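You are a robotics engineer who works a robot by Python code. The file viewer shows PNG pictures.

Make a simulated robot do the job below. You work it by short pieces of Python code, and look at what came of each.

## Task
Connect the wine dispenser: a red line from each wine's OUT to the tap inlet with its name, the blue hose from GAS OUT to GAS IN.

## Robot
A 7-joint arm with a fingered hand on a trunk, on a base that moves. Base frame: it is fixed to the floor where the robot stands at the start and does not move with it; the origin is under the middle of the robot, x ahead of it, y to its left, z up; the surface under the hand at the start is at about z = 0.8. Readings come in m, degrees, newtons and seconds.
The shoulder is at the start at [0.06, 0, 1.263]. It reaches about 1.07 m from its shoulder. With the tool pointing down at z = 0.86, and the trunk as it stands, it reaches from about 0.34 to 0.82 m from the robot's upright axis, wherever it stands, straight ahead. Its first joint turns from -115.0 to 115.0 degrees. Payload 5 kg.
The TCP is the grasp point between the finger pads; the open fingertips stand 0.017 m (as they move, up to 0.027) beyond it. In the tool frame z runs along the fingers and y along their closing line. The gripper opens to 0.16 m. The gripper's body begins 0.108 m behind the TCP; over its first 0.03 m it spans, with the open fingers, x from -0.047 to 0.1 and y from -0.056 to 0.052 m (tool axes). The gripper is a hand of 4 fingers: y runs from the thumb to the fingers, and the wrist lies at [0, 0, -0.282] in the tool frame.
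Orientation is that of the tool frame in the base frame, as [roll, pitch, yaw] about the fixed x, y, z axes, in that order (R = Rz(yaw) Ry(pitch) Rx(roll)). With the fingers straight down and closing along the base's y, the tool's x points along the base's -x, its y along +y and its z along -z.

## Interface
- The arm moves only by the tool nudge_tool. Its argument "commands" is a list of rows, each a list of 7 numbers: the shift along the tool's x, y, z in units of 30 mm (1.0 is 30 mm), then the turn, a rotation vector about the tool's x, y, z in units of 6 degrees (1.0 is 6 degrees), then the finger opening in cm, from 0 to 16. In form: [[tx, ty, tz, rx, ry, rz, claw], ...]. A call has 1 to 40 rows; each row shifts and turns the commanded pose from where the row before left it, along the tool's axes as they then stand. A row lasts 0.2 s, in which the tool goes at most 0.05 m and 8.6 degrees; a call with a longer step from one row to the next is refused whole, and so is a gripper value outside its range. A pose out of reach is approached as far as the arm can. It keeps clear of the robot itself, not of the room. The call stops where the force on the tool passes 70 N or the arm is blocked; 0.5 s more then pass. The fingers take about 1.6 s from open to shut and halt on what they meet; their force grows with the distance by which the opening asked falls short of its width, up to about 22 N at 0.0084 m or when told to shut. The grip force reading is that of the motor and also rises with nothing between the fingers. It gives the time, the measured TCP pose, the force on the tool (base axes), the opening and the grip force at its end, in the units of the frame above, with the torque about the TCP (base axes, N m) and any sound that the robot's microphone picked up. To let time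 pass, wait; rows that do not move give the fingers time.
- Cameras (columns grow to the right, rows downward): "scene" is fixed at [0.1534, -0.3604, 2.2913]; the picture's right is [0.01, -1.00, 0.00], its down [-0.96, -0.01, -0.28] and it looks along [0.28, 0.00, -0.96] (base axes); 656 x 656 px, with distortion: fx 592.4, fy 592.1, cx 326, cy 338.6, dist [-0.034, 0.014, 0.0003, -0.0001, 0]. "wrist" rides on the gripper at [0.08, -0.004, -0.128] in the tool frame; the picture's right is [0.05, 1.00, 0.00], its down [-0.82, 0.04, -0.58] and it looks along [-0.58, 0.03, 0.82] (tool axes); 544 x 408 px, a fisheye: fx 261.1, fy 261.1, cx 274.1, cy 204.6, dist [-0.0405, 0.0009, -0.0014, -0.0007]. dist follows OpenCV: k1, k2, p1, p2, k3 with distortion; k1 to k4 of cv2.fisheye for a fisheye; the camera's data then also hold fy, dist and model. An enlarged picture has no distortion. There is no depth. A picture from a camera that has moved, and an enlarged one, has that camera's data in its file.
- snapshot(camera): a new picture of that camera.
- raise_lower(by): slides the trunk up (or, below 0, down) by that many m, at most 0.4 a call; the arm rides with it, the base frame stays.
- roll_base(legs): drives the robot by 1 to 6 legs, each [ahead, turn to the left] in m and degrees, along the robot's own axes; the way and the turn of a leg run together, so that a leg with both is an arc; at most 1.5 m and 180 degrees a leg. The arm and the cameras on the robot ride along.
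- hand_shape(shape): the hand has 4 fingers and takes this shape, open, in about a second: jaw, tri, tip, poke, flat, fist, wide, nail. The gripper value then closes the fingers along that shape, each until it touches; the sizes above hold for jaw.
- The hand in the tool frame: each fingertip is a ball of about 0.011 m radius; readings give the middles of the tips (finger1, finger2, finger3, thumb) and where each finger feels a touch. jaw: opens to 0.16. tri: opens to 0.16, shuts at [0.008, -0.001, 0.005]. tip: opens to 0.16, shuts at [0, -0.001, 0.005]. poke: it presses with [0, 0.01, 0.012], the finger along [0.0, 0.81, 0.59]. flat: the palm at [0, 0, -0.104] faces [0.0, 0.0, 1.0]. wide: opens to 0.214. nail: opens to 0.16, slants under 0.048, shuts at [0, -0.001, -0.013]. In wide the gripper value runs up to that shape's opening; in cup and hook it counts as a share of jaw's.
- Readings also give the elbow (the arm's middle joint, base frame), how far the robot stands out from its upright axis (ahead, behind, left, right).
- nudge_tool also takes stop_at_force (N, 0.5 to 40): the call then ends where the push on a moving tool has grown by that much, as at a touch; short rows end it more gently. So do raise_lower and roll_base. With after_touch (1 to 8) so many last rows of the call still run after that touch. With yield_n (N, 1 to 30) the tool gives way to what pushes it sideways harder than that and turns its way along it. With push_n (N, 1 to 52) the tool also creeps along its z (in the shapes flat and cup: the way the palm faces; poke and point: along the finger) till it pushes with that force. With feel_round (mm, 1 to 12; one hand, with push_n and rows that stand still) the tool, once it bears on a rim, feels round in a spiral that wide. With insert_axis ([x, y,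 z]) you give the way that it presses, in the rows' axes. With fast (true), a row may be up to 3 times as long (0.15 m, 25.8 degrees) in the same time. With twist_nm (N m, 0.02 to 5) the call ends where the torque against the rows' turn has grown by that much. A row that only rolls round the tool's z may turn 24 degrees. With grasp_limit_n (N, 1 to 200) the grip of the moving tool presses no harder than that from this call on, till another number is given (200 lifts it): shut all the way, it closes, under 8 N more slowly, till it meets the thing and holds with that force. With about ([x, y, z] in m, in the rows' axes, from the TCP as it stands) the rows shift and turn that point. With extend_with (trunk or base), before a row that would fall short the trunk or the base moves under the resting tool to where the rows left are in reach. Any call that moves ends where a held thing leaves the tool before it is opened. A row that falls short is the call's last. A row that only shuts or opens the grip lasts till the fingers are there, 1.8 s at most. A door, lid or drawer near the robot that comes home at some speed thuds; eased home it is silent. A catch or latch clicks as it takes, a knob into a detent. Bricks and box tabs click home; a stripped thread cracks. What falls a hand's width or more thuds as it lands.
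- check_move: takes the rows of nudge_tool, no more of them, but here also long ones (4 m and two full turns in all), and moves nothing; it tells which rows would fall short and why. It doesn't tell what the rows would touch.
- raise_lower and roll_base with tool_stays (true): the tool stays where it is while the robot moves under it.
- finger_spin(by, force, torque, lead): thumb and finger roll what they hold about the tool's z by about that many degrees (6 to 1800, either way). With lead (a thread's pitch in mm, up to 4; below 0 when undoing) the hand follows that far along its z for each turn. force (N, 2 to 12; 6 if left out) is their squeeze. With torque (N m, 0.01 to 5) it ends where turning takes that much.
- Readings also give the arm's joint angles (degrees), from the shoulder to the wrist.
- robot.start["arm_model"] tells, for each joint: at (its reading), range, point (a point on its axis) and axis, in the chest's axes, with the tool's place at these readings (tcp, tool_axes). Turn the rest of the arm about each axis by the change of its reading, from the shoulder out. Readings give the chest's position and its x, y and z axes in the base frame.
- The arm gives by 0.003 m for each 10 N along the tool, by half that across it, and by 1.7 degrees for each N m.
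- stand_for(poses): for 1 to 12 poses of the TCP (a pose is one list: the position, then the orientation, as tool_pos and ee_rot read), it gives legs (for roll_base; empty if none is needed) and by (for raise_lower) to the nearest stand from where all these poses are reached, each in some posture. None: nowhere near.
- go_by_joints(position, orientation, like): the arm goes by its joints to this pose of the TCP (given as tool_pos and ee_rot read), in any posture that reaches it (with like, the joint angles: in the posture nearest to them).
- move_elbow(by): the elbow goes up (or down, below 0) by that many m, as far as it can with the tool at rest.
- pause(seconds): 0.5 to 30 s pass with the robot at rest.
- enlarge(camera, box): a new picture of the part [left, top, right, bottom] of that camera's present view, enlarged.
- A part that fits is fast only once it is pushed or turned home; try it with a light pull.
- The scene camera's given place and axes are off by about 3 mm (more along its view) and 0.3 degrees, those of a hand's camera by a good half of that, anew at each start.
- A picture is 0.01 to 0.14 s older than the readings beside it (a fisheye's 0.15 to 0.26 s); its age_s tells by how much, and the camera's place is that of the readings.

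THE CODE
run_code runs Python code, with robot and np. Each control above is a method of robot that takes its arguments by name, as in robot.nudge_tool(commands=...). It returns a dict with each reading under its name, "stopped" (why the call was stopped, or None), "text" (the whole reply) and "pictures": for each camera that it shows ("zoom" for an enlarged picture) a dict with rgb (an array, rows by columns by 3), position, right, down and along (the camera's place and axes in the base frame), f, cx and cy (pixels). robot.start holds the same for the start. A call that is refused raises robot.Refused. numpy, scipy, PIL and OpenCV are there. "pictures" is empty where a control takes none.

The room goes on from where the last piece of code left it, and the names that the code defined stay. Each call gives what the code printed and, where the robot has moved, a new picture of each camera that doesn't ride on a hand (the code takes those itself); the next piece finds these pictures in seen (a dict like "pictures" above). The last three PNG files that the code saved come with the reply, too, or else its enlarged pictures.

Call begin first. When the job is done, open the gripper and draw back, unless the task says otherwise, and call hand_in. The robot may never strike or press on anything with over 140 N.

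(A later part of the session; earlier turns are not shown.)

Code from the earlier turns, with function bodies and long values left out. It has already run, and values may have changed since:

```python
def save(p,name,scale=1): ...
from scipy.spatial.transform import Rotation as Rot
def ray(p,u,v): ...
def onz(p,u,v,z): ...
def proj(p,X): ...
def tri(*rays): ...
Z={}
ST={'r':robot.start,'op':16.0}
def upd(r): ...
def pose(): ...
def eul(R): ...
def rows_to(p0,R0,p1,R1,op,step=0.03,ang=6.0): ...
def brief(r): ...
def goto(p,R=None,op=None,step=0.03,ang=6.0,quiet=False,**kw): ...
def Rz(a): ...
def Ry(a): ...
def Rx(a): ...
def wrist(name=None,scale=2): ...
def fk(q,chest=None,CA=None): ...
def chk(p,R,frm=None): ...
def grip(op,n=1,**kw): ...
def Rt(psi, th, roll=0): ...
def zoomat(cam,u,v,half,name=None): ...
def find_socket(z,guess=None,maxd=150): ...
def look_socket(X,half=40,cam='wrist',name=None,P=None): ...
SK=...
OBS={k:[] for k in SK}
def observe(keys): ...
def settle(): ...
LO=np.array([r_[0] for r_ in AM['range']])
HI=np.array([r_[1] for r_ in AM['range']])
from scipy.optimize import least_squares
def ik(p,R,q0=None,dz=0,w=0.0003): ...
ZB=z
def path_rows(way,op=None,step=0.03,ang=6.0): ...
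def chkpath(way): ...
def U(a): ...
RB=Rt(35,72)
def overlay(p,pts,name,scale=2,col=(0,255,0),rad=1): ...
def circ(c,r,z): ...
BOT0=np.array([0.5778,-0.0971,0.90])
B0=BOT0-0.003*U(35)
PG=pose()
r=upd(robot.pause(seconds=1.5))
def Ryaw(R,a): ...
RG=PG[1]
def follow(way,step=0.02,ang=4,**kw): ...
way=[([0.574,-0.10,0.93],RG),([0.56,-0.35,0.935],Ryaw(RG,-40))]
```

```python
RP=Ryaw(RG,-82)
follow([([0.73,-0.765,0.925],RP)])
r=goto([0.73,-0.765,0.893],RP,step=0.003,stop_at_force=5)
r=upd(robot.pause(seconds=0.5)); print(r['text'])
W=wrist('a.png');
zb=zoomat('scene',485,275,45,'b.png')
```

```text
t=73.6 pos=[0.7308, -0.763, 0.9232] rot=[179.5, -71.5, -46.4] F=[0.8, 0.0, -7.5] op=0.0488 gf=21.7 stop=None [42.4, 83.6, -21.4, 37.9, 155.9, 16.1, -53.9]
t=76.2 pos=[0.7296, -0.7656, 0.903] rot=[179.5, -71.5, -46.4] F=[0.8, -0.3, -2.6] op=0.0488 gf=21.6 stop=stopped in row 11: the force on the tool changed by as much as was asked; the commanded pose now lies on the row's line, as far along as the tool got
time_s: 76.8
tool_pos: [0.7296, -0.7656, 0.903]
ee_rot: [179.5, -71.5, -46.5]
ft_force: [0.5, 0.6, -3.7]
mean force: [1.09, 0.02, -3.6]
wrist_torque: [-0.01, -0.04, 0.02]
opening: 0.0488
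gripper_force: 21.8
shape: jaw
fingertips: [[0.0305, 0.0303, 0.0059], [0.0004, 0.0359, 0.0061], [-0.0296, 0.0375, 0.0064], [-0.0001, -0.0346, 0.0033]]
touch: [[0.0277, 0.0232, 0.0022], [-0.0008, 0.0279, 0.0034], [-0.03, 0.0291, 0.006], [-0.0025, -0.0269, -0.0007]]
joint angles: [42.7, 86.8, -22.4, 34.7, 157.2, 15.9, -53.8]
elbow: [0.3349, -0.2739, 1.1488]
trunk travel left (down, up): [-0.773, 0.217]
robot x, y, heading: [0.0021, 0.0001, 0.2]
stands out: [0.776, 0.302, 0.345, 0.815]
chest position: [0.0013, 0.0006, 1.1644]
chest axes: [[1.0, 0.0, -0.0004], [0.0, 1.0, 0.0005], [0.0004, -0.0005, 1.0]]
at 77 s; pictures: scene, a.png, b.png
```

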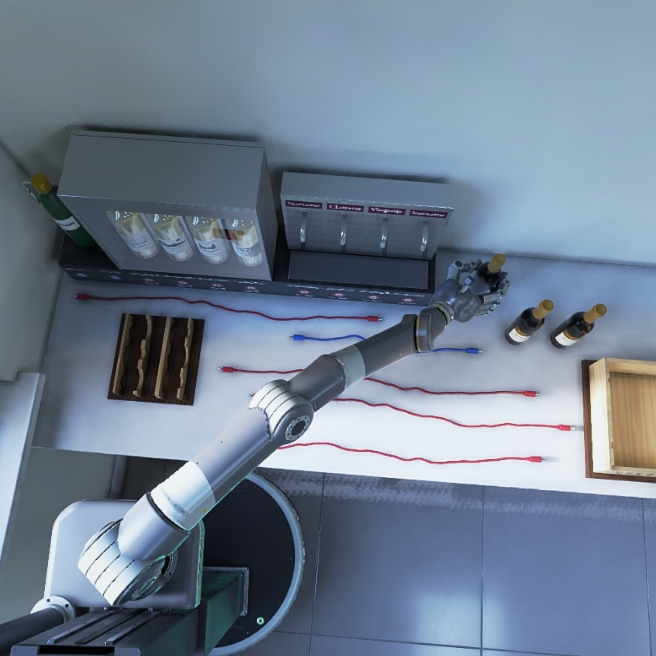

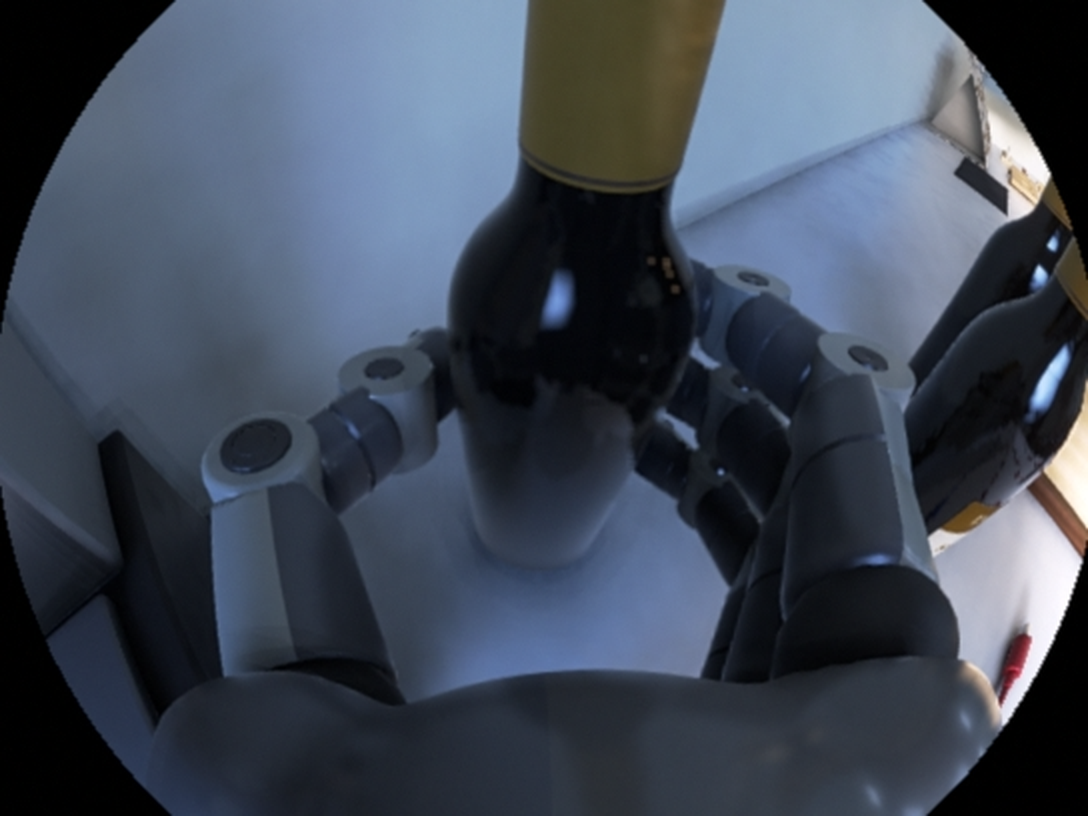

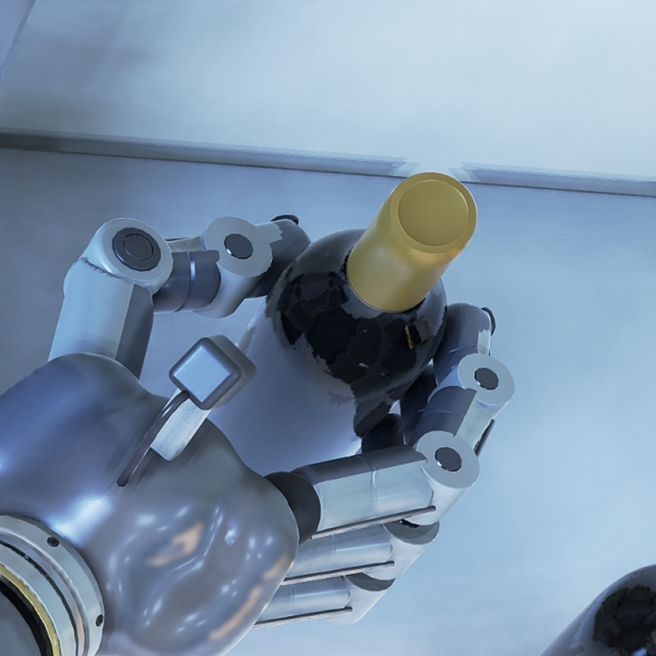

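```python
topn=onz(zb,437,208,1.038); p,R=pose(); ctr=p+R[:,2]*0.001
print(topn,ctr,'lean deg',np.degrees((topn-ctr)[:2]/0.135))
lean=(topn-ctr);lean[2]=0.135;lean/=np.linalg.norm(lean)
ax=np.cross(lean,[0,0,1]);print(np.degrees(np.linalg.norm(ax)))
if np.degrees(np.linalg.norm(ax))<7:
    R2=Rot.from_rotvec(ax*0.8).as_matrix()@R
    foot=p-lean*0.1
    goto(foot+Rot.from_rotvec(ax*0.8).as_matrix()@(p-foot)+[0,0,0.001],R2,step=0.002,ang=1)
p,R=pose()
r=goto(p-[0,0,0.006],R,step=0.002,stop_at_force=5)
r=upd(robot.pause(seconds=0.5)); print(r['mean force'],brief(r))
wrist('a.png');
```

```text
[ 0.7157 -0.7534  1.038 ] [ 0.7302 -0.7663  0.9027] lean deg [-6.1606  5.4842]
8.1638261430598
t=77.9 pos=[0.7278, -0.765, 0.9032] rot=[179.5, -71.5, -46.4] F=[0.7, 0.8, -1.0] op=0.0488 gf=22.2 stop=stopped in row 3: the force on the tool changed by as much as was asked; the commanded pose now lies on the row's line, as far along as the tool got
[1.0, -0.47, -2.21] t=78.4 pos=[0.7278, -0.7651, 0.9032] rot=[179.5, -71.5, -46.4] F=[0.8, -0.1, -2.8] op=0.0488 gf=22.0 stop=None
at 78 s; pictures: scene, a.png
```

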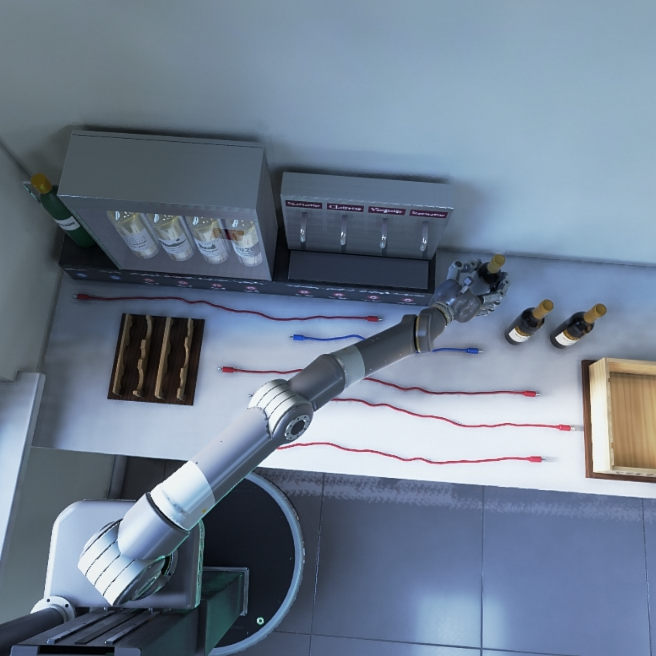

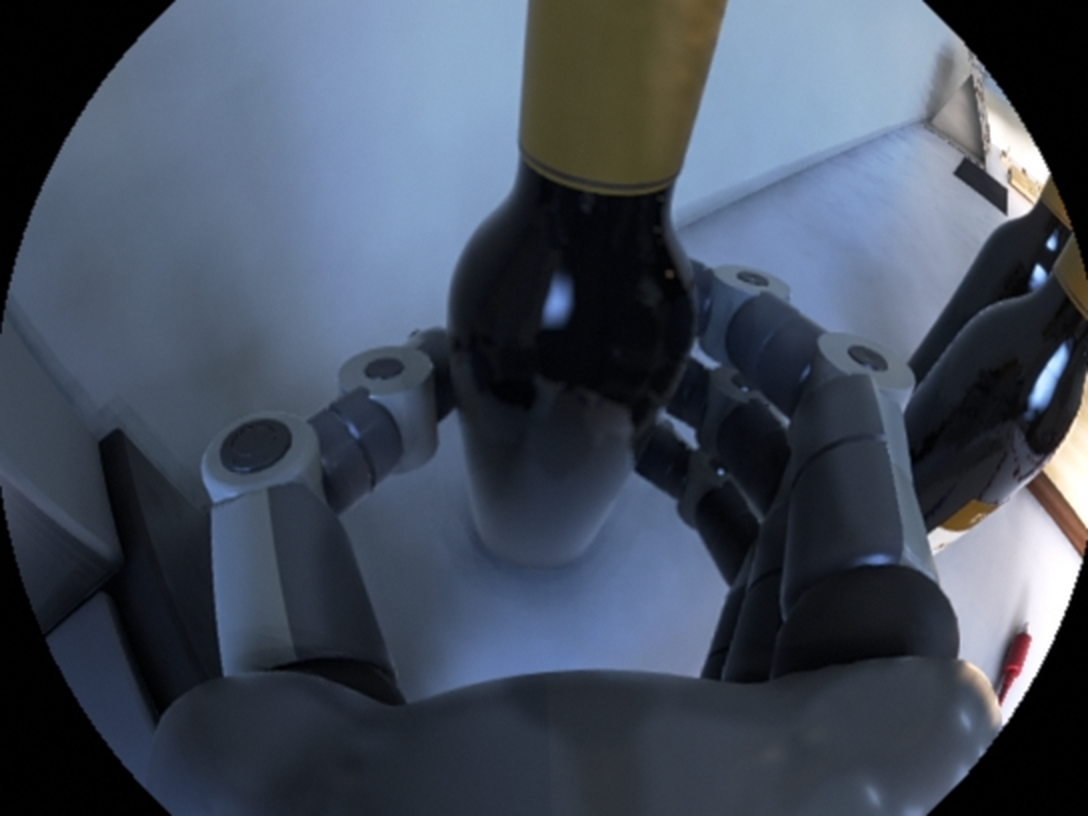

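```python
W=wrist()
def from_width(P,a,b,D):
    o,d1=ray(P,*a);_,d2=ray(P,*b);ang=np.arccos(d1@d2);m=(d1+d2)/np.linalg.norm(d1+d2)
    return o+m*D/2/np.sin(ang/2)
print('neck',from_width(W,(519/2,150/2),(680/2,170/2),0.027),'foot front',onz(W,533/2,568/2,0.8))
p,R=pose();u=U(-47)
foot=np.array([*(p[:2]+u[:2]*(0.013-0.028)),0.8])
dR=Rot.from_rotvec(np.cross([0,0,1],u)*np.radians(6.5)).as_matrix()
tgt=foot+dR@(p-foot);print(tgt)
print(chk(tgt,dR@R))
goto(tgt,dR@R,step=0.002,ang=1)
r=upd(robot.pause(seconds=0.5)); print(r['mean force'],brief(r))
W=wrist('a.png');zb=zoomat('scene',485,275,45,'b.png')
```

```text
neck [ 0.7129 -0.7569  0.9798] foot front [ 0.7127 -0.7481  0.8   ]
[ 0.7357 -0.7736  0.9008]
would fall short: row 2 (row 2: the arm is stretched; short by 0.005 m and 2.0 degrees; the last pose is in reach with the trunk moved by -0.05 m; with extend_with the robot looks for a place from which the rows are in reach)
fingertips at the last pose, as now bent (base frame): [[0.727, -0.807, 0.924], [0.714, -0.802, 0.897], [0.705, -0.793, 0.87], [0.764, -0.752, 0.898]]
t=80.4 pos=[0.734, -0.7736, 0.9014] rot=[180.0, -65.5, -47.1] F=[0.2, -0.3, -5.8] op=0.0478 gf=22.0 stop=None
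[-0.15, -0.15, -5.64] t=80.9 pos=[0.7348, -0.7723, 0.901] rot=[-180.0, -65.7, -47.1] F=[0.5, -0.5, -5.0] op=0.0478 gf=21.4 stop=None
at 81 s; pictures: scene, a.png, b.png
```

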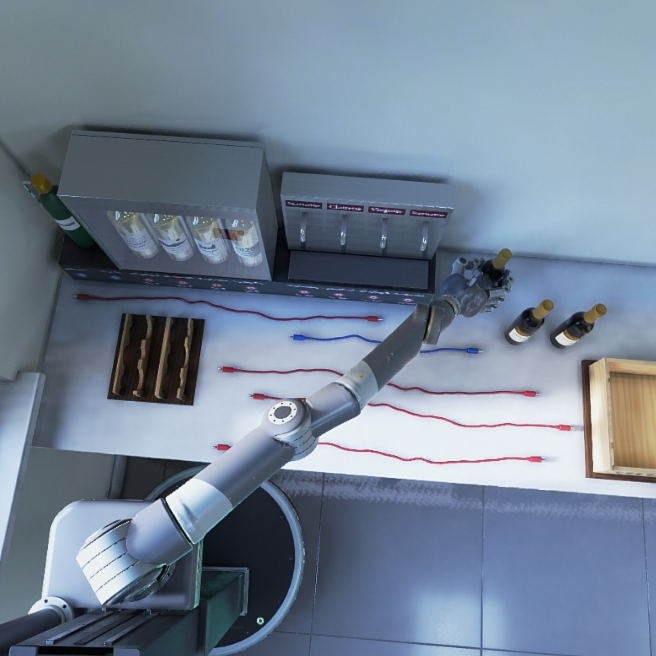

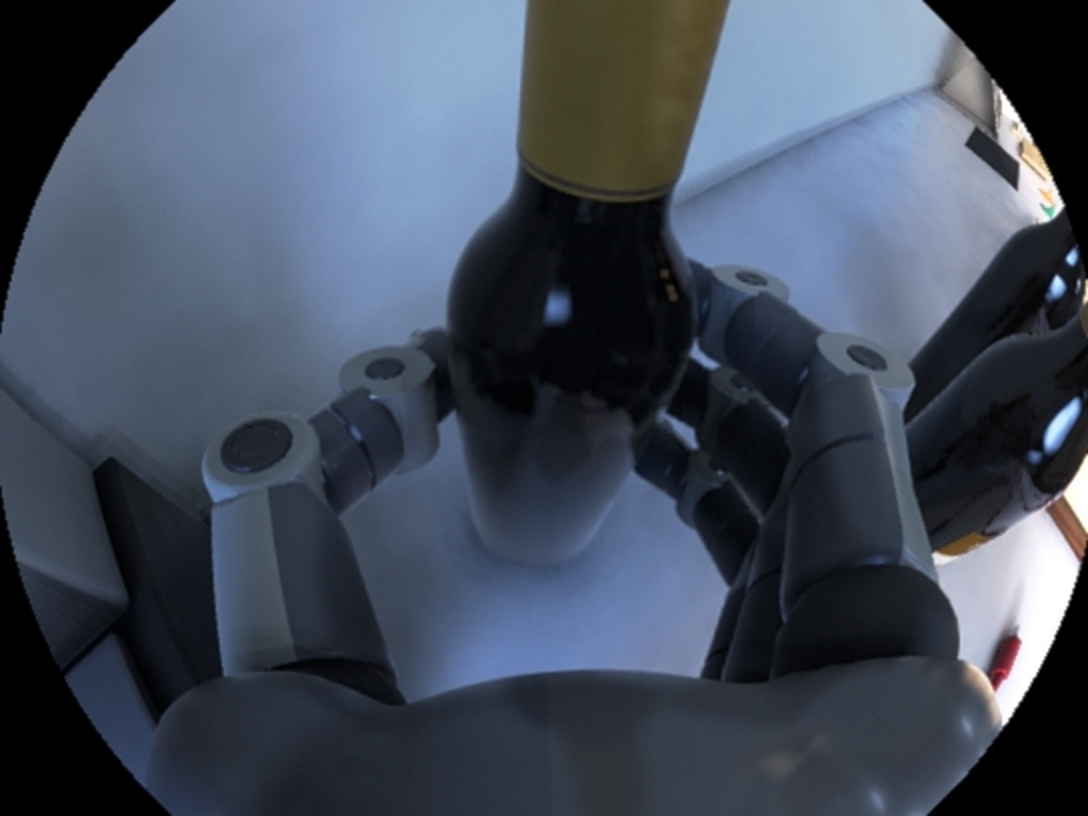

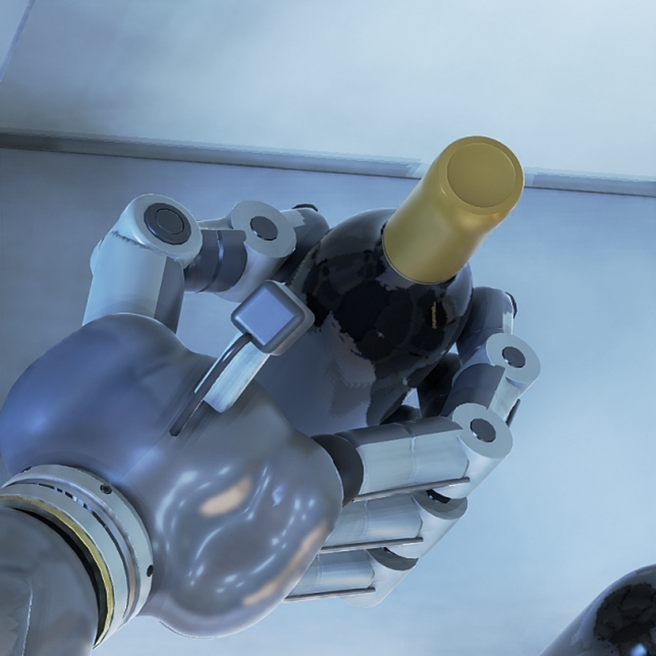

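```python
print(onz(zb,484,172,1.038), onz(W,533/2,568/2,0.8)+0.028*u)
try:
    r=upd(robot.raise_lower(by=-0.003,stop_at_force=5)); print(brief(r))
except Exception as e: print(e)
r=upd(robot.pause(seconds=0.5)); print(r['mean force'],brief(r))
grip(4.8);grip(5.3);grip(5.8);grip(6.5);grip(8.5)
r=upd(robot.pause(seconds=1.0))
W=wrist('a.png');zb=zoomat('scene',485,275,45,'b.png')
```

```text
[ 0.7284 -0.7692  1.038 ] [ 0.7316 -0.7699  0.8   ]
t=82.0 pos=[0.7356, -0.771, 0.9008] rot=[179.3, -65.5, -46.4] F=[0.3, 0.4, -3.7] op=0.0478 gf=21.5 stop=the force on the tool changed by as much as was asked; the commanded pose is now the measured one
[-0.55, -0.04, -4.1] t=82.5 pos=[0.7355, -0.7713, 0.9009] rot=[179.4, -65.5, -46.7] F=[0.1, -0.6, -4.8] op=0.0478 gf=21.3 stop=None
t=83.1 pos=[0.7359, -0.7705, 0.9009] rot=[179.4, -65.7, -46.6] F=[-0.1, 1.2, -1.1] op=0.0495 gf=0.2 stop=None [[0.0299, 0.0292, 0.006], [0.0004, 0.0359, 0.0061], [-0.0303, 0.0393, 0.0064], [0.0, -0.0362, 0.004]]
t=83.8 pos=[0.736, -0.7705, 0.9005] rot=[179.6, -65.7, -46.7] F=[1.9, -0.4, -2.1] op=0.0531 gf=0.0 stop=None [[0.0294, 0.0323, 0.0058], [0.0001, 0.0376, 0.006], [-0.0303, 0.0393, 0.0064], [0.0003, -0.0388, 0.003]]
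t=84.4 pos=[0.7356, -0.7707, 0.9005] rot=[179.6, -65.7, -46.7] F=[0.0, -0.1, -1.0] op=0.0555 gf=0.1 stop=None [[0.0305, 0.0336, 0.0063], [0.0, 0.0385, 0.0062], [-0.0299, 0.0388, 0.0058], [-0.0002, -0.0402, 0.0026]]
t=85.5 pos=[0.7357, -0.7706, 0.9006] rot=[179.7, -65.8, -46.9] F=[0.1, 0.9, 0.0] op=0.0645 gf=0.0 stop=None [[0.0299, 0.0417, 0.0064], [0.0002, 0.0438, 0.0056], [-0.0306, 0.0426, 0.0059], [-0.0003, -0.0448, 0.0039]]
t=86.3 pos=[0.7357, -0.7706, 0.9004] rot=[179.7, -65.8, -46.8] F=[-1.1, 1.2, 0.1] op=0.0835 gf=0.1 stop=None [[0.0297, 0.0524, 0.0058], [0.0004, 0.052, 0.0059], [-0.0299, 0.0533, 0.0064], [-0.0002, -0.055, 0.0031]]
at 87 s; pictures: scene, a.png, b.png
```

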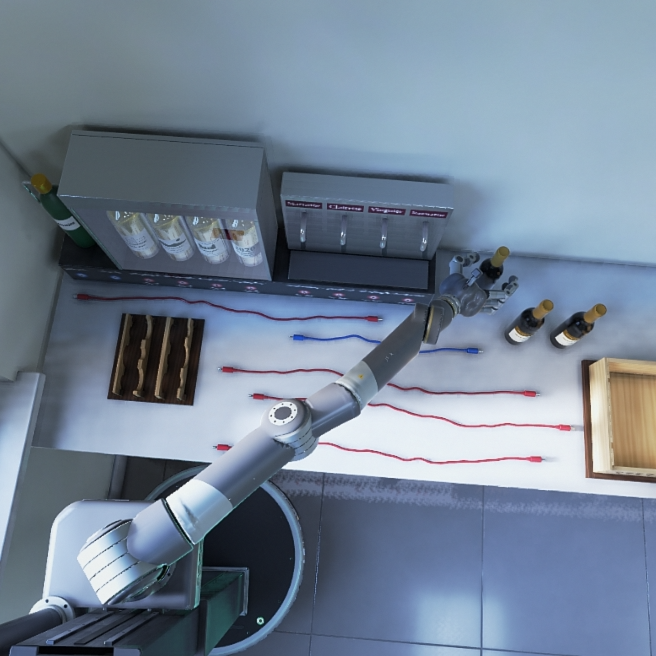

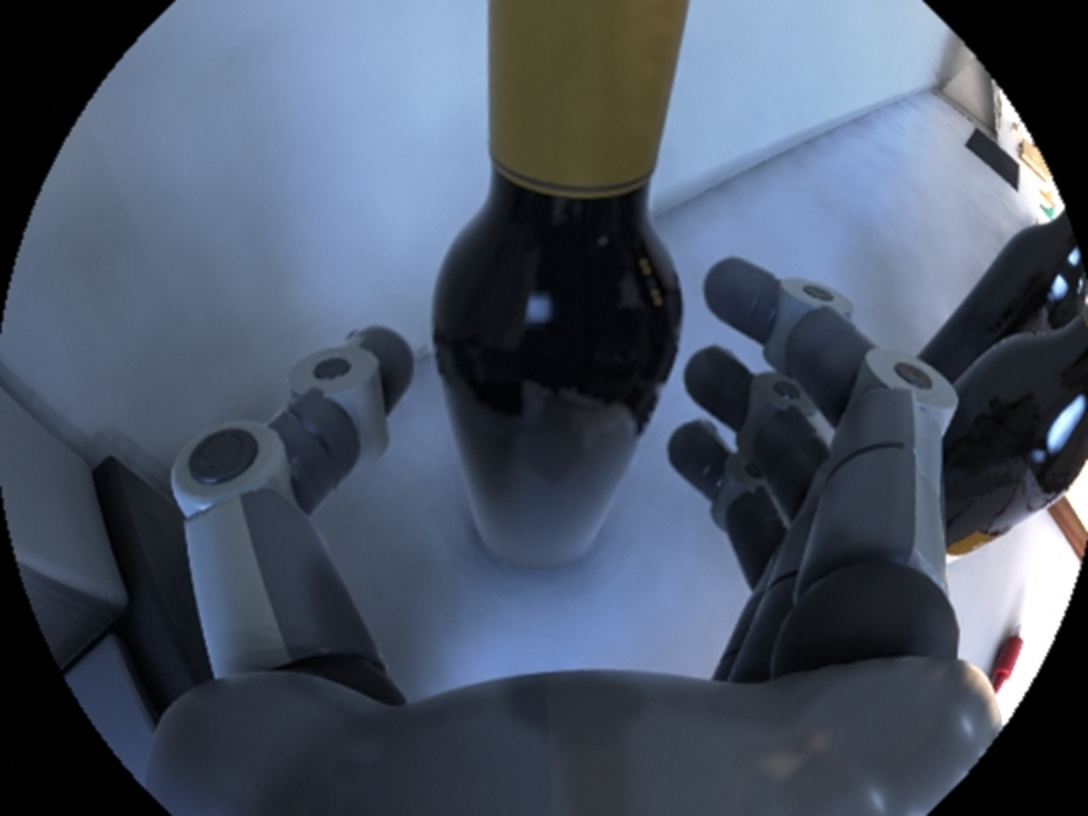

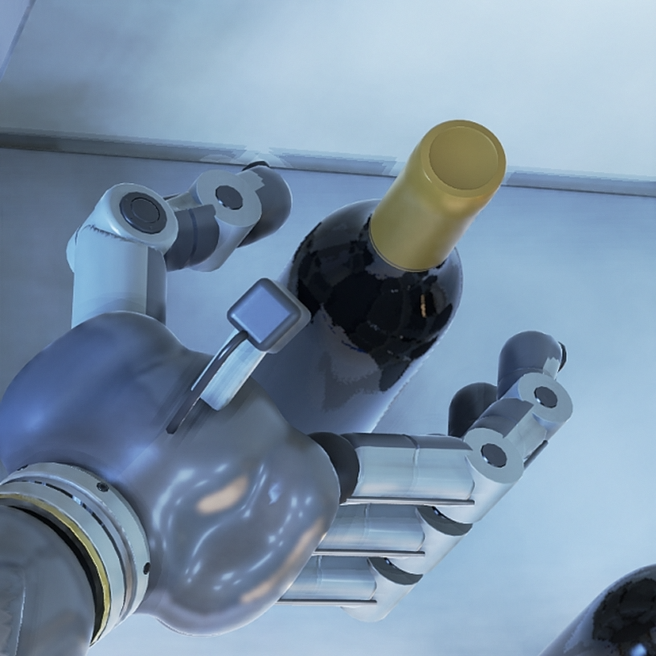

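```python
BOT1=onz(zb,465,155,1.038);print(BOT1)
p,R=pose(); PARK=(p.copy(),R.copy())
follow([(p-0.05*u+[0,0,0.02],R),(p-0.16*u+[-0.01,-0.01,0.07],R)],step=0.015)
follow([([0.55,-0.40,1.0],Rt(-4,50))],step=0.03,ang=6)
r=upd(robot.raise_lower(by=0.10,tool_stays=True)); print(brief(r),r['joint angles'],r['chest position'])
r=upd(robot.hand_shape(shape='tip')); grip(3)
d=(SK['mt']-SK['rt']);d[2]=0;d/=np.linalg.norm(d);print(d)
# first guess of the other sockets from the scene picture: rays cut with the face plane
nrm=np.array([d[1],-d[0],0])
def onface(P,uu,vv):
    o,dd=ray(P,uu,vv);return o+dd*((SK['mt']-o)@nrm)/(dd@nrm)
for k,(a,b) in dict(go=(131,122),gi=(331,137),vo=(531,152)).items(): SK[k]=onface(Z['a'],a,b)
for k,(a,b) in dict(mo=(69,19),ro=(293,36),co=(517,53)).items(): SK[k]=onface(ZB,a,b)
for k in SK: print(k,SK[k],(SK[k]-SK['mt'])@d)
```

```text
[ 0.7342 -0.7636  1.038 ]
t=91.7 pos=[0.6157, -0.6643, 0.9704] rot=[179.7, -65.8, -46.8] F=[-0.3, -0.1, 0.2] op=0.0841 gf=0.0 stop=None [95.7, 92.3, 81.3, 88.2, 37.5, -48.0, -2.7]
t=94.3 pos=[0.5514, -0.4005, 1.0038] rot=[179.8, -50.1, -3.8] F=[0.4, -0.7, -0.9] op=0.0839 gf=0.1 stop=None [96.4, 41.0, 51.0, 117.5, 68.7, 12.2, -40.0]
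t=96.8 pos=[0.5518, -0.4003, 1.0034] rot=[179.8, -50.1, -3.8] F=[0.2, 0.9, 0.2] op=0.0839 gf=0.0 stop=None [104.9, 68.8, 62.9, 116.0, 65.8, -10.6, -47.0] [-0.0013, 0.0004, 1.2661]
t=100.6 pos=[0.5518, -0.4003, 1.0036] rot=[179.9, -50.1, -3.7] F=[0.3, -0.1, 0.6] op=0.0289 gf=0.1 stop=None [[0.0301, 0.1242, -0.0137], [0.0007, 0.0219, 0.0052], [-0.0302, 0.1188, -0.0098], [0.0001, -0.0282, 0.0036]]
[0.0711 0.9975 0.    ]
mt [ 0.7008 -0.3018  0.8374] 0.0
ct [ 0.694  -0.3922  0.8382] -0.09061484920341292
vt [ 0.6876 -0.4819  0.8388] -0.18054732194978107
rt [ 0.6815 -0.5716  0.8387] -0.2704793120824462
go [0.7435 0.2971 0.8347] 0.6004229366943045
gi [0.737  0.2059 0.8361] 0.5090356309900826
vo [0.7305 0.1152 0.8374] 0.4180497735459164
mo [0.7241 0.0257 0.8366] 0.32836985423592163
ro [ 0.7176 -0.0651  0.8377] 0.23732574512065555
co [ 0.7112 -0.1555  0.8388] 0.1466572261700762
at 101 s; pictures: scene
```

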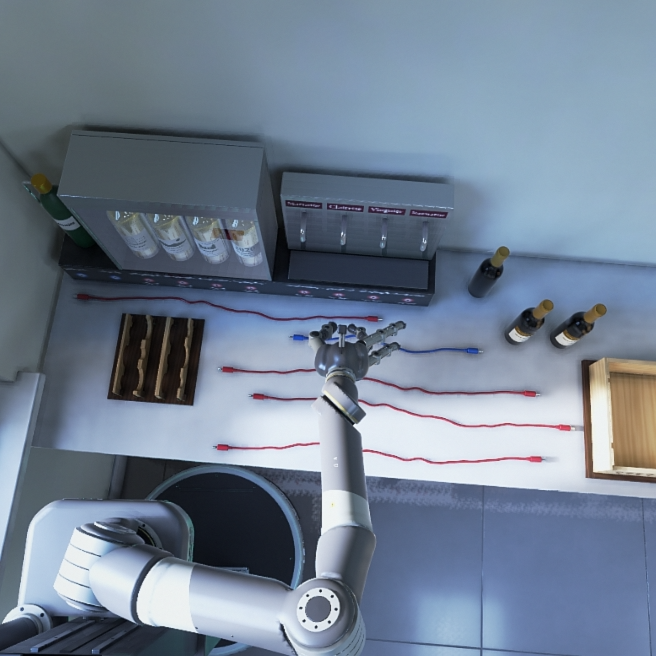

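```python
FN=nrm.copy(); FD=d.copy()   # face normal (into the plinth) and direction along the face (to the left)
print(FN)
def clearance(q,chest=None):
    p,R,pts,_=fk(q)
    sph=[]
    for a,b,rad in ((pts[1],pts[3],0.075),(pts[3],pts[5],0.065),(pts[5],p-0.11*R[:,2],0.06)):
        for t in np.linspace(0,1,6): sph.append((a+(b-a)*t,rad))
    for l,rad in (([0,0,0],0.02),([0.03,0.124,-0.015],0.012),([-0.03,0.124,-0.015],0.012),([0,-0.065,-0.045],0.02),([0.085,0,-0.128],0.02)):
        sph.append((p+R@np.array(l),rad))
    out={}
    def put(k,v): out[k]=min(out.get(k,9),v)
    for c,rad in sph:
        if c[0]>0.2: put('counter',c[2]-0.8-rad)
        put('wall',0.35-c[1]-rad)
        if c[2]<1.4+rad and c[1]>-0.64-rad: put('disp',-(c-SK['mt'])@FN-rad)
        for b in BOTS:
            zz=np.clip(c[2],0.8,1.04);put('bottle',np.linalg.norm(c-[b[0],b[1],zz])-rad-0.029)
    return out
BOTS=[BOT1,[0.602,-0.852],[0.595,-0.972]]
def jpath(q1,q0=None):
    q0=np.array(ST['r']['joint angles'] if q0 is None else q0);o={}
    for t in np.linspace(0,1,25):
        for k,v in clearance(q0+(np.array(q1)-q0)*t).items(): o[k]=round(float(min(o.get(k,9),v)),3)
    return o
for p,ps,th in (([0.55,-0.3,1.05],-4,50),([0.68,-0.57,0.84],-4,48),([0.69,-0.3,0.84],-4,48),([0.70,-0.06,0.84],-4,48),([0.725,0.3,0.84],-4,48),([0.5,-0.1,0.81],88,45),([0.43,-0.186,0.81],88,45),([0.3,-0.1,0.81],88,45),([0.558,-0.74,0.81],-92,45),([0.45,-0.6,0.81],-92,45),([0.33,0.15,0.81],180,45)):
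    az=-np.degrees(np.arctan2(p[1],p[0]))
    s=ik(np.array(p),Rt(ps,th),q0=[az,45,0,110,0,-35,0]);print(p,ps,s[0],s[1],s[2][0])
s=ik(np.array([0.55,-0.3,1.05]),Rt(-4,50),q0=[30,35,0,110,0,-35,0]);print(jpath(s[0]))
```

```text
[ 0.9975 -0.0711  0.    ]
[0.55, -0.3, 1.05] -4 [ 98.8  50.3  60.4 130.5   8.2 -15.2  30.3] 0.0001 [ 0.045 -0.312  1.498]
[0.68, -0.57, 0.84] -4 [69.6 87.1 35.5 53.7 17.8 25.5 -7.5] 0.0001 [ 0.215 -0.355  1.254]
[0.69, -0.3, 0.84] -4 [ 68.7  77.6  42.   99.8   2.8 -22.5  35. ] 0.0001 [ 0.223 -0.348  1.321]
[0.7, -0.06, 0.84] -4 [ 36.3  69.5  31.8 113.1  22.5 -51.7  62.4] 0.0001 [ 0.372 -0.205  1.37 ]
[0.725, 0.3, 0.84] -4 [-21.5  69.2  16.7  90.8  67.5 -50.2  67.3] 0.0001 [0.403 0.148 1.369]
[0.5, -0.1, 0.81] 88 [ 57.9  73.9  28.7  94.7  -5.9  52.7 -60.5] 0.0001 [ 0.278 -0.313  1.34 ]
[0.43, -0.186, 0.81] 88 [ 66.6  72.5  24.7  94.1 -10.8  60.2 -69.8] 0.0001 [ 0.224 -0.342  1.348]
[0.3, -0.1, 0.81] 88 [ 78.   68.7  24.7 119.9 -11.7  39.1 -66.4] 0.0001 [ 0.153 -0.362  1.373]
[0.558, -0.74, 0.81] -92 [ 55.  105.   60.7  17.5  79.5 -56.5   6.4] 0.0012 [ 0.298 -0.282  1.147]
[0.45, -0.6, 0.81] -92 [ 55.9  71.9  14.1  86.8  78.1 -49.3  66. ] 0.0001 [ 0.279 -0.309  1.35 ]
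[0.33, 0.15, 0.81] 180 [ -2.6  68.6  17.2 101.1 -23.9  65.5 -86.7] 0.0002 [0.432 0.029 1.372]
{'wall': 0.275, 'disp': 0.123, 'bottle': 0.262, 'counter': 0.177}
at 101 s; pictures: none, as the robot has not moved
```

```python
def ik_up(p,R,sign,q3=0):
    best=None
    az=-np.degrees(np.arctan2(p[1],p[0]))
    for q5 in (-120,-40,40,120):
        for q7 in (-100,0,100):
            q0=np.array([az,55,q3,100,q5,sign*60,q7],float)
            lo=LO.copy();hi=HI.copy()
            if sign>0: lo[5]=0
            else: hi[5]=0
            def f(q):
                pp,RR,_,_=fk(q)
                return np.r_[pp-p,0.3*Rot.from_matrix(RR@R.T).as_rotvec(),0.003*np.radians(q[2]-q3)]
            s=least_squares(f,q0,bounds=(lo,hi),max_nfev=30)
            if best is None or s.cost<best.cost: best=s
            if best.cost<1e-9: break
        if best.cost<1e-9: break
    return best.x.round(0),round(float(np.linalg.norm(best.fun[:6])),4)
for p,ps,th in (([0.55,-0.3,1.05],-4,50),([0.68,-0.57,0.84],-4,48),([0.69,-0.3,0.84],-4,48),([0.70,-0.06,0.84],-4,48),([0.725,0.3,0.84],-4,48),([0.5,-0.1,0.81],88,45),([0.3,-0.1,0.81],88,45),([0.558,-0.72,0.81],-92,45),([0.45,-0.6,0.81],-92,45),([0.33,0.15,0.81],180,45),([0.5,-0.3,0.81],0,0)):
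    print(p,ps,th,ik_up(np.array(p),Rt(ps,th),1),ik_up(np.array(p),Rt(ps,th),-1))
```

```text
[0.55, -0.3, 1.05] -4 50 (array([ 46.,  29.,   0., 130., 110.,  43., -78.]), 0.0) (array([ 46.,  29.,  -0., 130., -48., -43., 124.]), 0.0)
[0.68, -0.57, 0.84] -4 48 (array([ 53.,  82.,   0.,  54.,  67.,  41., -34.]), 0.0) (array([ 53.,  82.,   0.,  54., -92., -41., 168.]), 0.0)
[0.69, -0.3, 0.84] -4 48 (array([ 34.,  65.,   0., 100., 129.,  41., -87.]), 0.0) (array([ 34.,  65.,  -0., 100., -30., -41., 114.]), 0.0)
[0.7, -0.06, 0.84] -4 48 (array([   4.,   62.,   -2.,  113.,  164.,   50., -100.]), 0.0) (array([  6.,  62.,  -0., 113.,  11., -50., 103.]), 0.0)
[0.725, 0.3, 0.84] -4 48 (array([ -34.,   67.,    0.,   91., -132.,   38., -125.]), 0.0) (array([-34.,  67.,  -0.,  91.,  68., -38.,  75.]), 0.0)
[0.5, -0.1, 0.81] 88 45 (array([ 35.,  68.,   0.,  95.,  28.,  65., -90.]), 0.0) (array([  35.,   68.,   -0.,   95., -116.,  -65.,  125.]), 0.0)
[0.3, -0.1, 0.81] 88 45 (array([  52.,   63.,    0.,  120.,   29.,   49., -106.]), 0.0) (array([  52.,   63.,   -0.,  120., -125.,  -49.,  100.]), 0.0)
[0.558, -0.72, 0.81] -92 45 (array([ 45.,  93.,  -2.,  33., -69.,  41., 170.]), 0.0) (array([ 46.,  93.,  -0.,  33., 130., -42.,  12.]), 0.0)
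[0.45, -0.6, 0.81] -92 45 (array([  45.,   71.,    0.,   87., -119.,   38., -131.]), 0.0) (array([ 45.,  71.,  -0.,  87.,  81., -38.,  69.]), 0.0)
[0.33, 0.15, 0.81] 180 45 (array([ -18.,   66.,    0.,  101.,   -3.,   67., -104.]), 0.0) (array([ -18.,   66.,   -0.,  101., -147.,  -67.,  113.]), 0.0)
[0.5, -0.3, 0.81] 0 0 (array([ 34.,  58.,   0., 100.,  -7.,  26.,  49.]), 0.0) (array([  31.,   58.,   -4.,  100., -164.,  -26., -125.]), 0.0)
at 101 s; pictures: none, as the robot has not moved
```

```python
def byj(p,R,sign=-1,q3=0,minc=0.04):
    q,e=ik_up(np.array(p,float),R,sign,q3);c=jpath(q);print(q,e,c)
    assert e<0.002 and min(c.values())>minc
    r=upd(robot.go_by_joints(position=[float(x) for x in p],orientation=eul(R),like=[float(x) for x in q]));print(brief(r),r['joint angles']);return r
byj([0.55,-0.3,1.05],Rt(-4,50))
YAW=-4.08
for p,keys in (([0.62,-0.22,0.92],['mt','co','ro']),([0.63,-0.10,0.90],['co','ro','mo']),([0.60,0.0,0.95],['co','ro','mo','vo']),([0.65,0.10,0.91],['ro','mo','vo','gi']),([0.62,0.2,0.95],['vo','gi','go']),([0.66,0.24,0.91],['vo','gi','go'])):
    r=goto(p,Rt(YAW,50)); settle(); print(r['joint angles'],r['elbow']); observe(keys)
for k in SK:
    print(k,tri(*OBS[k]))
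wrist('a.png');
```

```text
[ 46.  29.  -0. 130. -48. -43. 124.] 0.0 {'wall': 0.275, 'disp': 0.123, 'bottle': 0.262, 'counter': 0.104}
t=105.7 pos=[0.5509, -0.2991, 1.0495] rot=[179.6, -50.2, -3.9] F=[0.1, -0.4, -0.5] op=0.0306 gf=0.0 stop=None [45.7, 29.4, -0.1, 130.9, -46.2, -43.2, 122.7]
t=107.3 pos=[0.6185, -0.2207, 0.9213] rot=[-179.5, -50.1, -4.5] F=[-0.8, 0.1, 0.0] op=0.0306 gf=0.0 stop=None
[32.8, 49.8, 2.0, 124.5, -15.5, -51.7, 106.0] [0.3304, -0.1746, 1.4897]
t=109.2 pos=[0.6297, -0.1001, 0.9] rot=[179.9, -49.6, -3.9] F=[-0.4, 0.5, -0.8] op=0.0306 gf=0.0 stop=None
[18.7, 52.3, 5.3, 128.5, 7.9, -58.0, 99.7] [0.3731, -0.0989, 1.4745]
t=110.9 pos=[0.5979, 0.0003, 0.9488] rot=[179.8, -50.0, -4.0] F=[-0.3, -0.6, 0.3] op=0.0306 gf=0.2 stop=None
[7.6, 43.8, 10.2, 138.3, 26.2, -61.5, 97.7] [0.3538, -0.0314, 1.5223]
t=112.7 pos=[0.6509, 0.0956, 0.9115] rot=[179.8, -50.0, -3.9] F=[-0.1, 0.5, -0.2] op=0.0306 gf=0.0 stop=None
[-4.0, 52.2, 12.9, 125.0, 40.6, -58.9, 91.6] [0.3869, 0.0324, 1.4752]
t=114.5 pos=[0.6214, 0.2042, 0.9497] rot=[179.8, -50.0, -3.9] F=[-0.1, 0.0, 0.4] op=0.0306 gf=0.2 stop=None
[-16.9, 47.4, 16.7, 124.6, 60.2, -59.1, 85.8] [0.3545, 0.1031, 1.5029]
t=116.0 pos=[0.6602, 0.241, 0.9108] rot=[-179.4, -50.0, -4.6] F=[0.2, 1.1, -0.4] op=0.0306 gf=0.0 stop=None
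[-19.1, 55.4, 15.9, 113.3, 61.5, -56.9, 82.1] [0.3758, 0.1231, 1.4607]
mt (array([ 0.7005, -0.302 ,  0.8376]), [0.0017, 0.001, 0.0017, 0.0006, 0.0002])
ct (array([ 0.694 , -0.3922,  0.8382]), [0.0016, 0.0009, 0.0017, 0.0004])
vt (array([ 0.6876, -0.4819,  0.8388]), [0.0015, 0.0009, 0.0016, 0.0002])
rt (array([ 0.6815, -0.5716,  0.8387]), [0.0013, 0.0009, 0.0013, 0.0001])
go (array([0.7434, 0.2874, 0.8316]), [0.0002, 0.0002])
gi (array([0.7327, 0.1964, 0.8393]), [0.0002, 0.0007, 0.0005])
vo (array([0.7271, 0.1067, 0.838 ]), [0.0009, 0.0008, 0.0008, 0.0003])
mo (array([0.7219, 0.0169, 0.8359]), [0.0006, 0.0004, 0.0008])
ro (array([ 0.7146, -0.0726,  0.8384]), [0.001, 0.001, 0.001, 0.0011])
co (array([ 0.7073, -0.162 ,  0.84  ]), [0.0009, 0.0006, 0.0004])
at 116 s; pictures: scene, a.png
```

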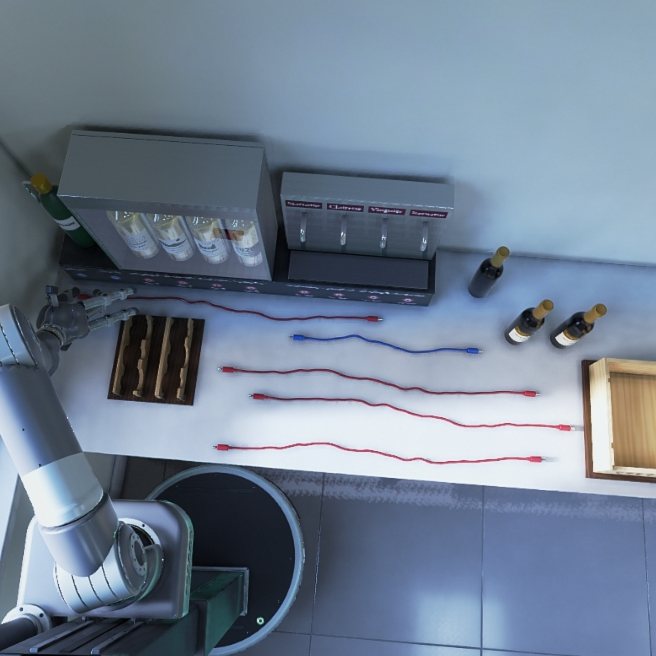

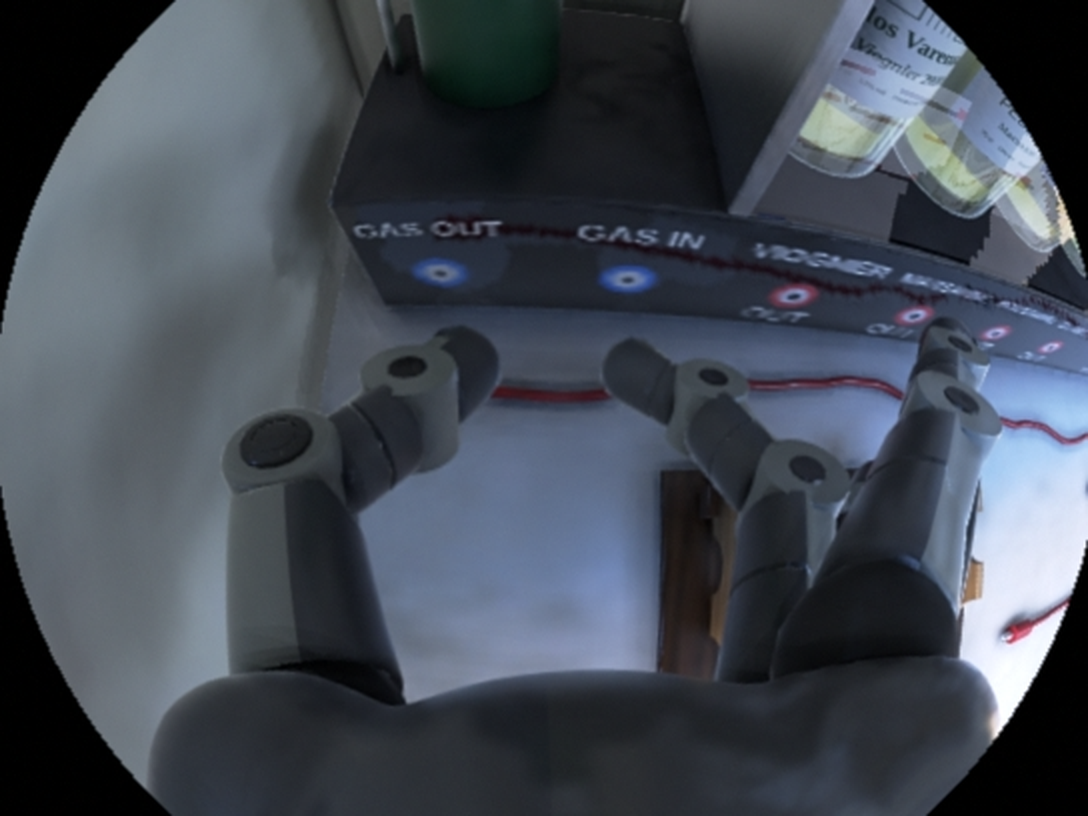

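```python
OFFS=dict(rt=-0.27,vt=-0.18,ct=-0.09,mt=0,co=0.14,ro=0.23,mo=0.32,vo=0.41,gi=0.50,go=0.59)
def res(x):
    dd=np.array([-np.sin(x[3]),np.cos(x[3]),0]);o=[]
    for k in OFFS:
        X=x[:3]+dd*OFFS[k]
        for oo,di in OBS[k]: o+=list(np.cross(X-oo,di))
    return o
s=least_squares(res,[0.7,-0.302,0.838,np.radians(-4.08)]);print(s.x[:3],np.degrees(s.x[3]),np.std(s.fun))
YAW=np.degrees(s.x[3]);FN=U(YAW);FD=U(YAW+90)
for k in OFFS: SK[k]=s.x[:3]+FD*OFFS[k]
print(SK)
grip(1.4)
W=wrist('a.png');zs=zoomat('scene',75,300,45,'b.png')
```

```text
[ 0.6998 -0.3024  0.8382] -3.806863901617762 0.0006221404691264127
{'mt': array([ 0.6998, -0.3024,  0.8382]), 'ct': array([ 0.6938, -0.3922,  0.8382]), 'vt': array([ 0.6878, -0.482 ,  0.8382]), 'rt': array([ 0.6818, -0.5718,  0.8382]), 'go': array([0.7389, 0.2863, 0.8382]), 'gi': array([0.733 , 0.1965, 0.8382]), 'vo': array([0.727 , 0.1067, 0.8382]), 'mo': array([0.721 , 0.0169, 0.8382]), 'ro': array([ 0.715 , -0.0729,  0.8382]), 'co': array([ 0.7091, -0.1627,  0.8382])}
t=117.8 pos=[0.6603, 0.2409, 0.9109] rot=[-179.4, -50.0, -4.6] F=[-0.1, 0.0, -0.3] op=0.0126 gf=0.1 stop=None [[0.0299, 0.1233, -0.0147], [-0.0004, 0.0167, 0.0068], [-0.0295, 0.1209, -0.0119], [0.0008, -0.0205, 0.0034]]
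at 118 s; pictures: scene, a.png, b.png
```

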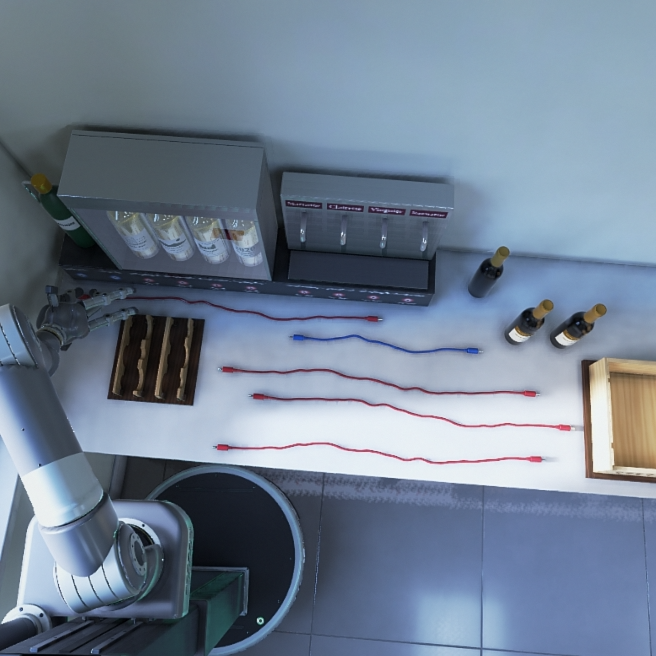

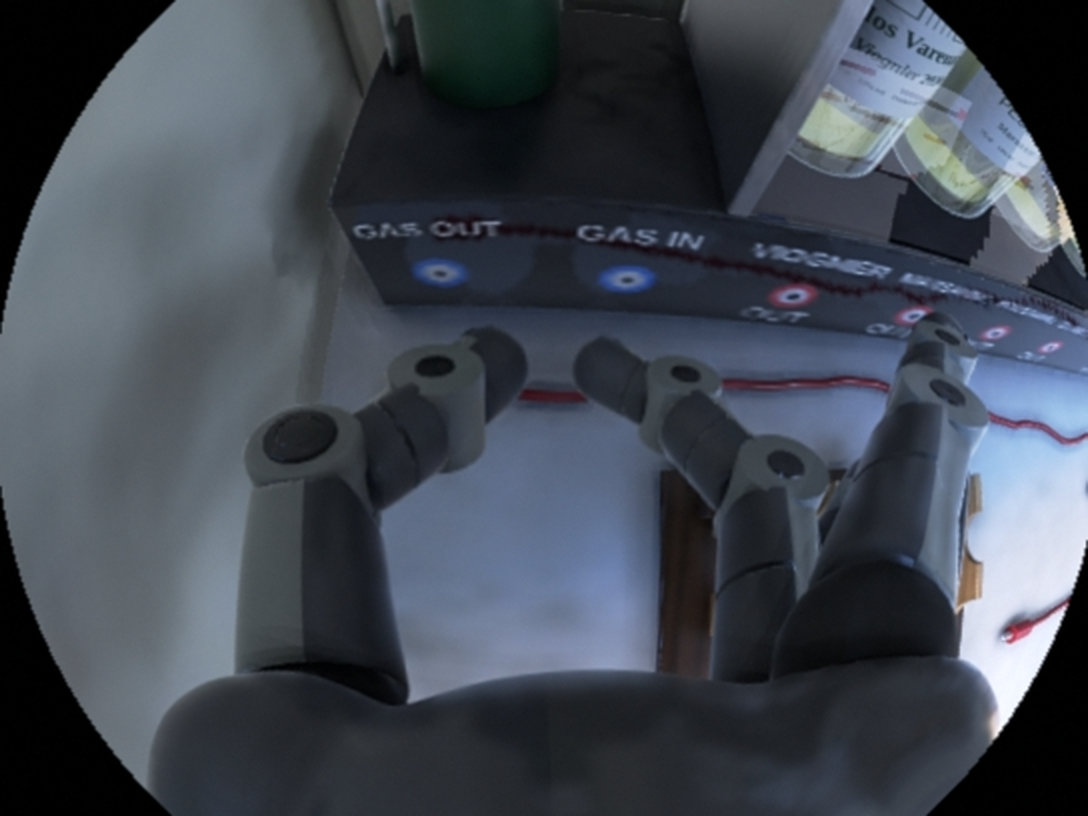

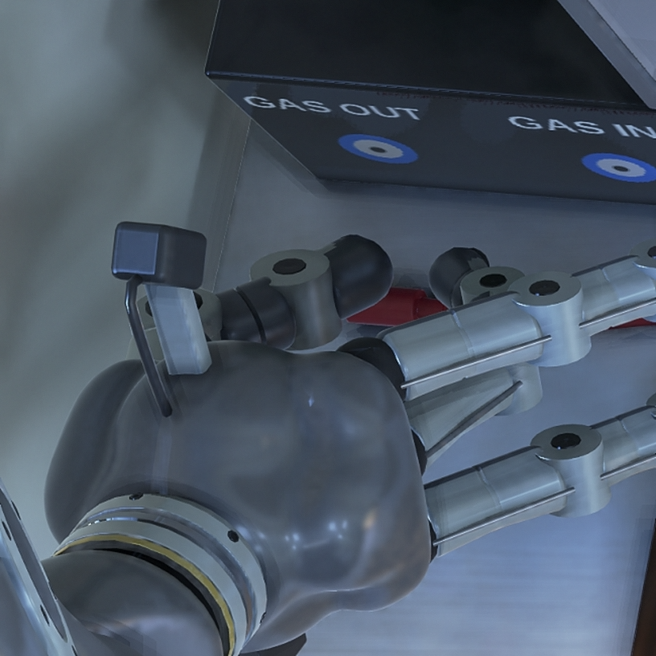

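```python
p,R=pose()
def totool(X): p,R=pose(); return R.T@(np.array(X)-p)
def facec(X): v=np.array(X)-SK['mt']; return np.array([v@FN,v@FD,X[2]]).round(4)
# thumb hub: top face at tool x ~ +0.015
def ontoolx(P,uu,vv,x):
    o,dd=ray(P,uu,vv);p,R=pose();o=R.T@(o-p);dd=R.T@dd;return o+dd*(x-o[0])/dd[0]
print('distal hub',ontoolx(W,433/2,365/2,0.013),ontoolx(zs,290,266,0.013))
print('knuckle',ontoolx(W,300/2,438/2,0.016),'outer',ontoolx(W,245/2,452/2,0.016),'finger knuckle',ontoolx(W,785/2,464/2,0.013),ontoolx(W,830/2,480/2,0.013))
print('wall',facec(onz(W,328/2,370/2,0.8)),facec(onz(zs,232,200,0.8)),'plinth corner',facec(onz(W,385/2,303/2,0.8)),facec(onz(zs,319,178,0.8)),'top',facec(onface(W,332/2,207/2)))
print('cabinet corner',facec(tri(ray(W,730/2,213/2),ray(zs,650,105))[0]))
print('rack corner',facec(onz(W,660/2,471/2,0.808)))
follow([([0.6,0.18,0.98],Rt(YAW,50)),([0.52,-0.12,0.98],Rt(YAW,48)),([0.50,-0.13,0.90],Rt(88,45))],step=0.035,ang=7)
grip(3.2);settle();W=wrist('a.png')
```

```text
distal hub [ 0.013  -0.0294 -0.0152] [ 0.013  -0.0386 -0.0121]
knuckle [ 0.016  -0.0518 -0.0509] outer [ 0.016  -0.0631 -0.0568] finger knuckle [ 0.013   0.0519 -0.0496] [ 0.013   0.0618 -0.055 ]
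wall [-0.0368  0.6567  0.8   ] [-0.0077  0.6687  0.8   ] plinth corner [0.0034 0.6286 0.8   ] [0.0037 0.6378 0.8   ] top [0.003  0.6286 0.8929]
cabinet corner [-0.0015  0.4731  0.9067]
rack corner [-0.0861  0.4805  0.808 ]
time_s: 120.2
tool_pos: [0.5526, -0.0004, 0.9789]
ee_rot: [179.9, -49.1, -3.8]
ft_force: [0.4, 0.0, -0.8]
wrist_torque: [-0.03, 0.0, -0.05]
opening: 0.0126
gripper_force: 0.1
shape: tip
fingertips: [[0.0299, 0.1246, -0.0147], [-0.0002, 0.0165, 0.007], [-0.0295, 0.1209, -0.0119], [0.0008, -0.0205, 0.0034]]
joint angles: [7.6, 36.8, 9.9, 146.8, 25.6, -62.0, 99.5]
elbow: [0.3218, -0.0279, 1.5557]
out of reach, approached as far as the arm can: row 10 (row 10: joint 4 at its end (1 is at the shoulder); short by 0.023 m and 0.0 degrees)
joints allow a turn about the tool's z of: [150.0, -340.0]
trunk travel left (down, up): [-0.878, 0.112]
robot x, y, heading: [0.0021, 0.0001, 0.2]
stands out: [0.578, 0.302, 0.345, 0.345]
chest position: [-0.0016, 0.0015, 1.2698]
chest axes: [[1.0, 0.0001, -0.0001], [-0.0001, 1.0, -0.0005], [0.0001, 0.0005, 1.0]]
t=120.2 pos=[0.5526, -0.0004, 0.9789] rot=[179.9, -49.1, -3.8] F=[0.4, 0.0, -0.8] op=0.0126 gf=0.1 stop=None [7.6, 36.8, 9.9, 146.8, 25.6, -62.0, 99.5]
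t=121.0 pos=[0.5528, -0.0005, 0.9789] rot=[179.8, -49.1, -3.8] F=[1.3, -1.1, -0.1] op=0.0296 gf=0.0 stop=None [[0.0299, 0.1246, -0.0147], [-0.0007, 0.0266, 0.0074], [-0.0295, 0.1209, -0.0119], [-0.0005, -0.0282, 0.005]]
at 122 s; pictures: scene, a.png
```

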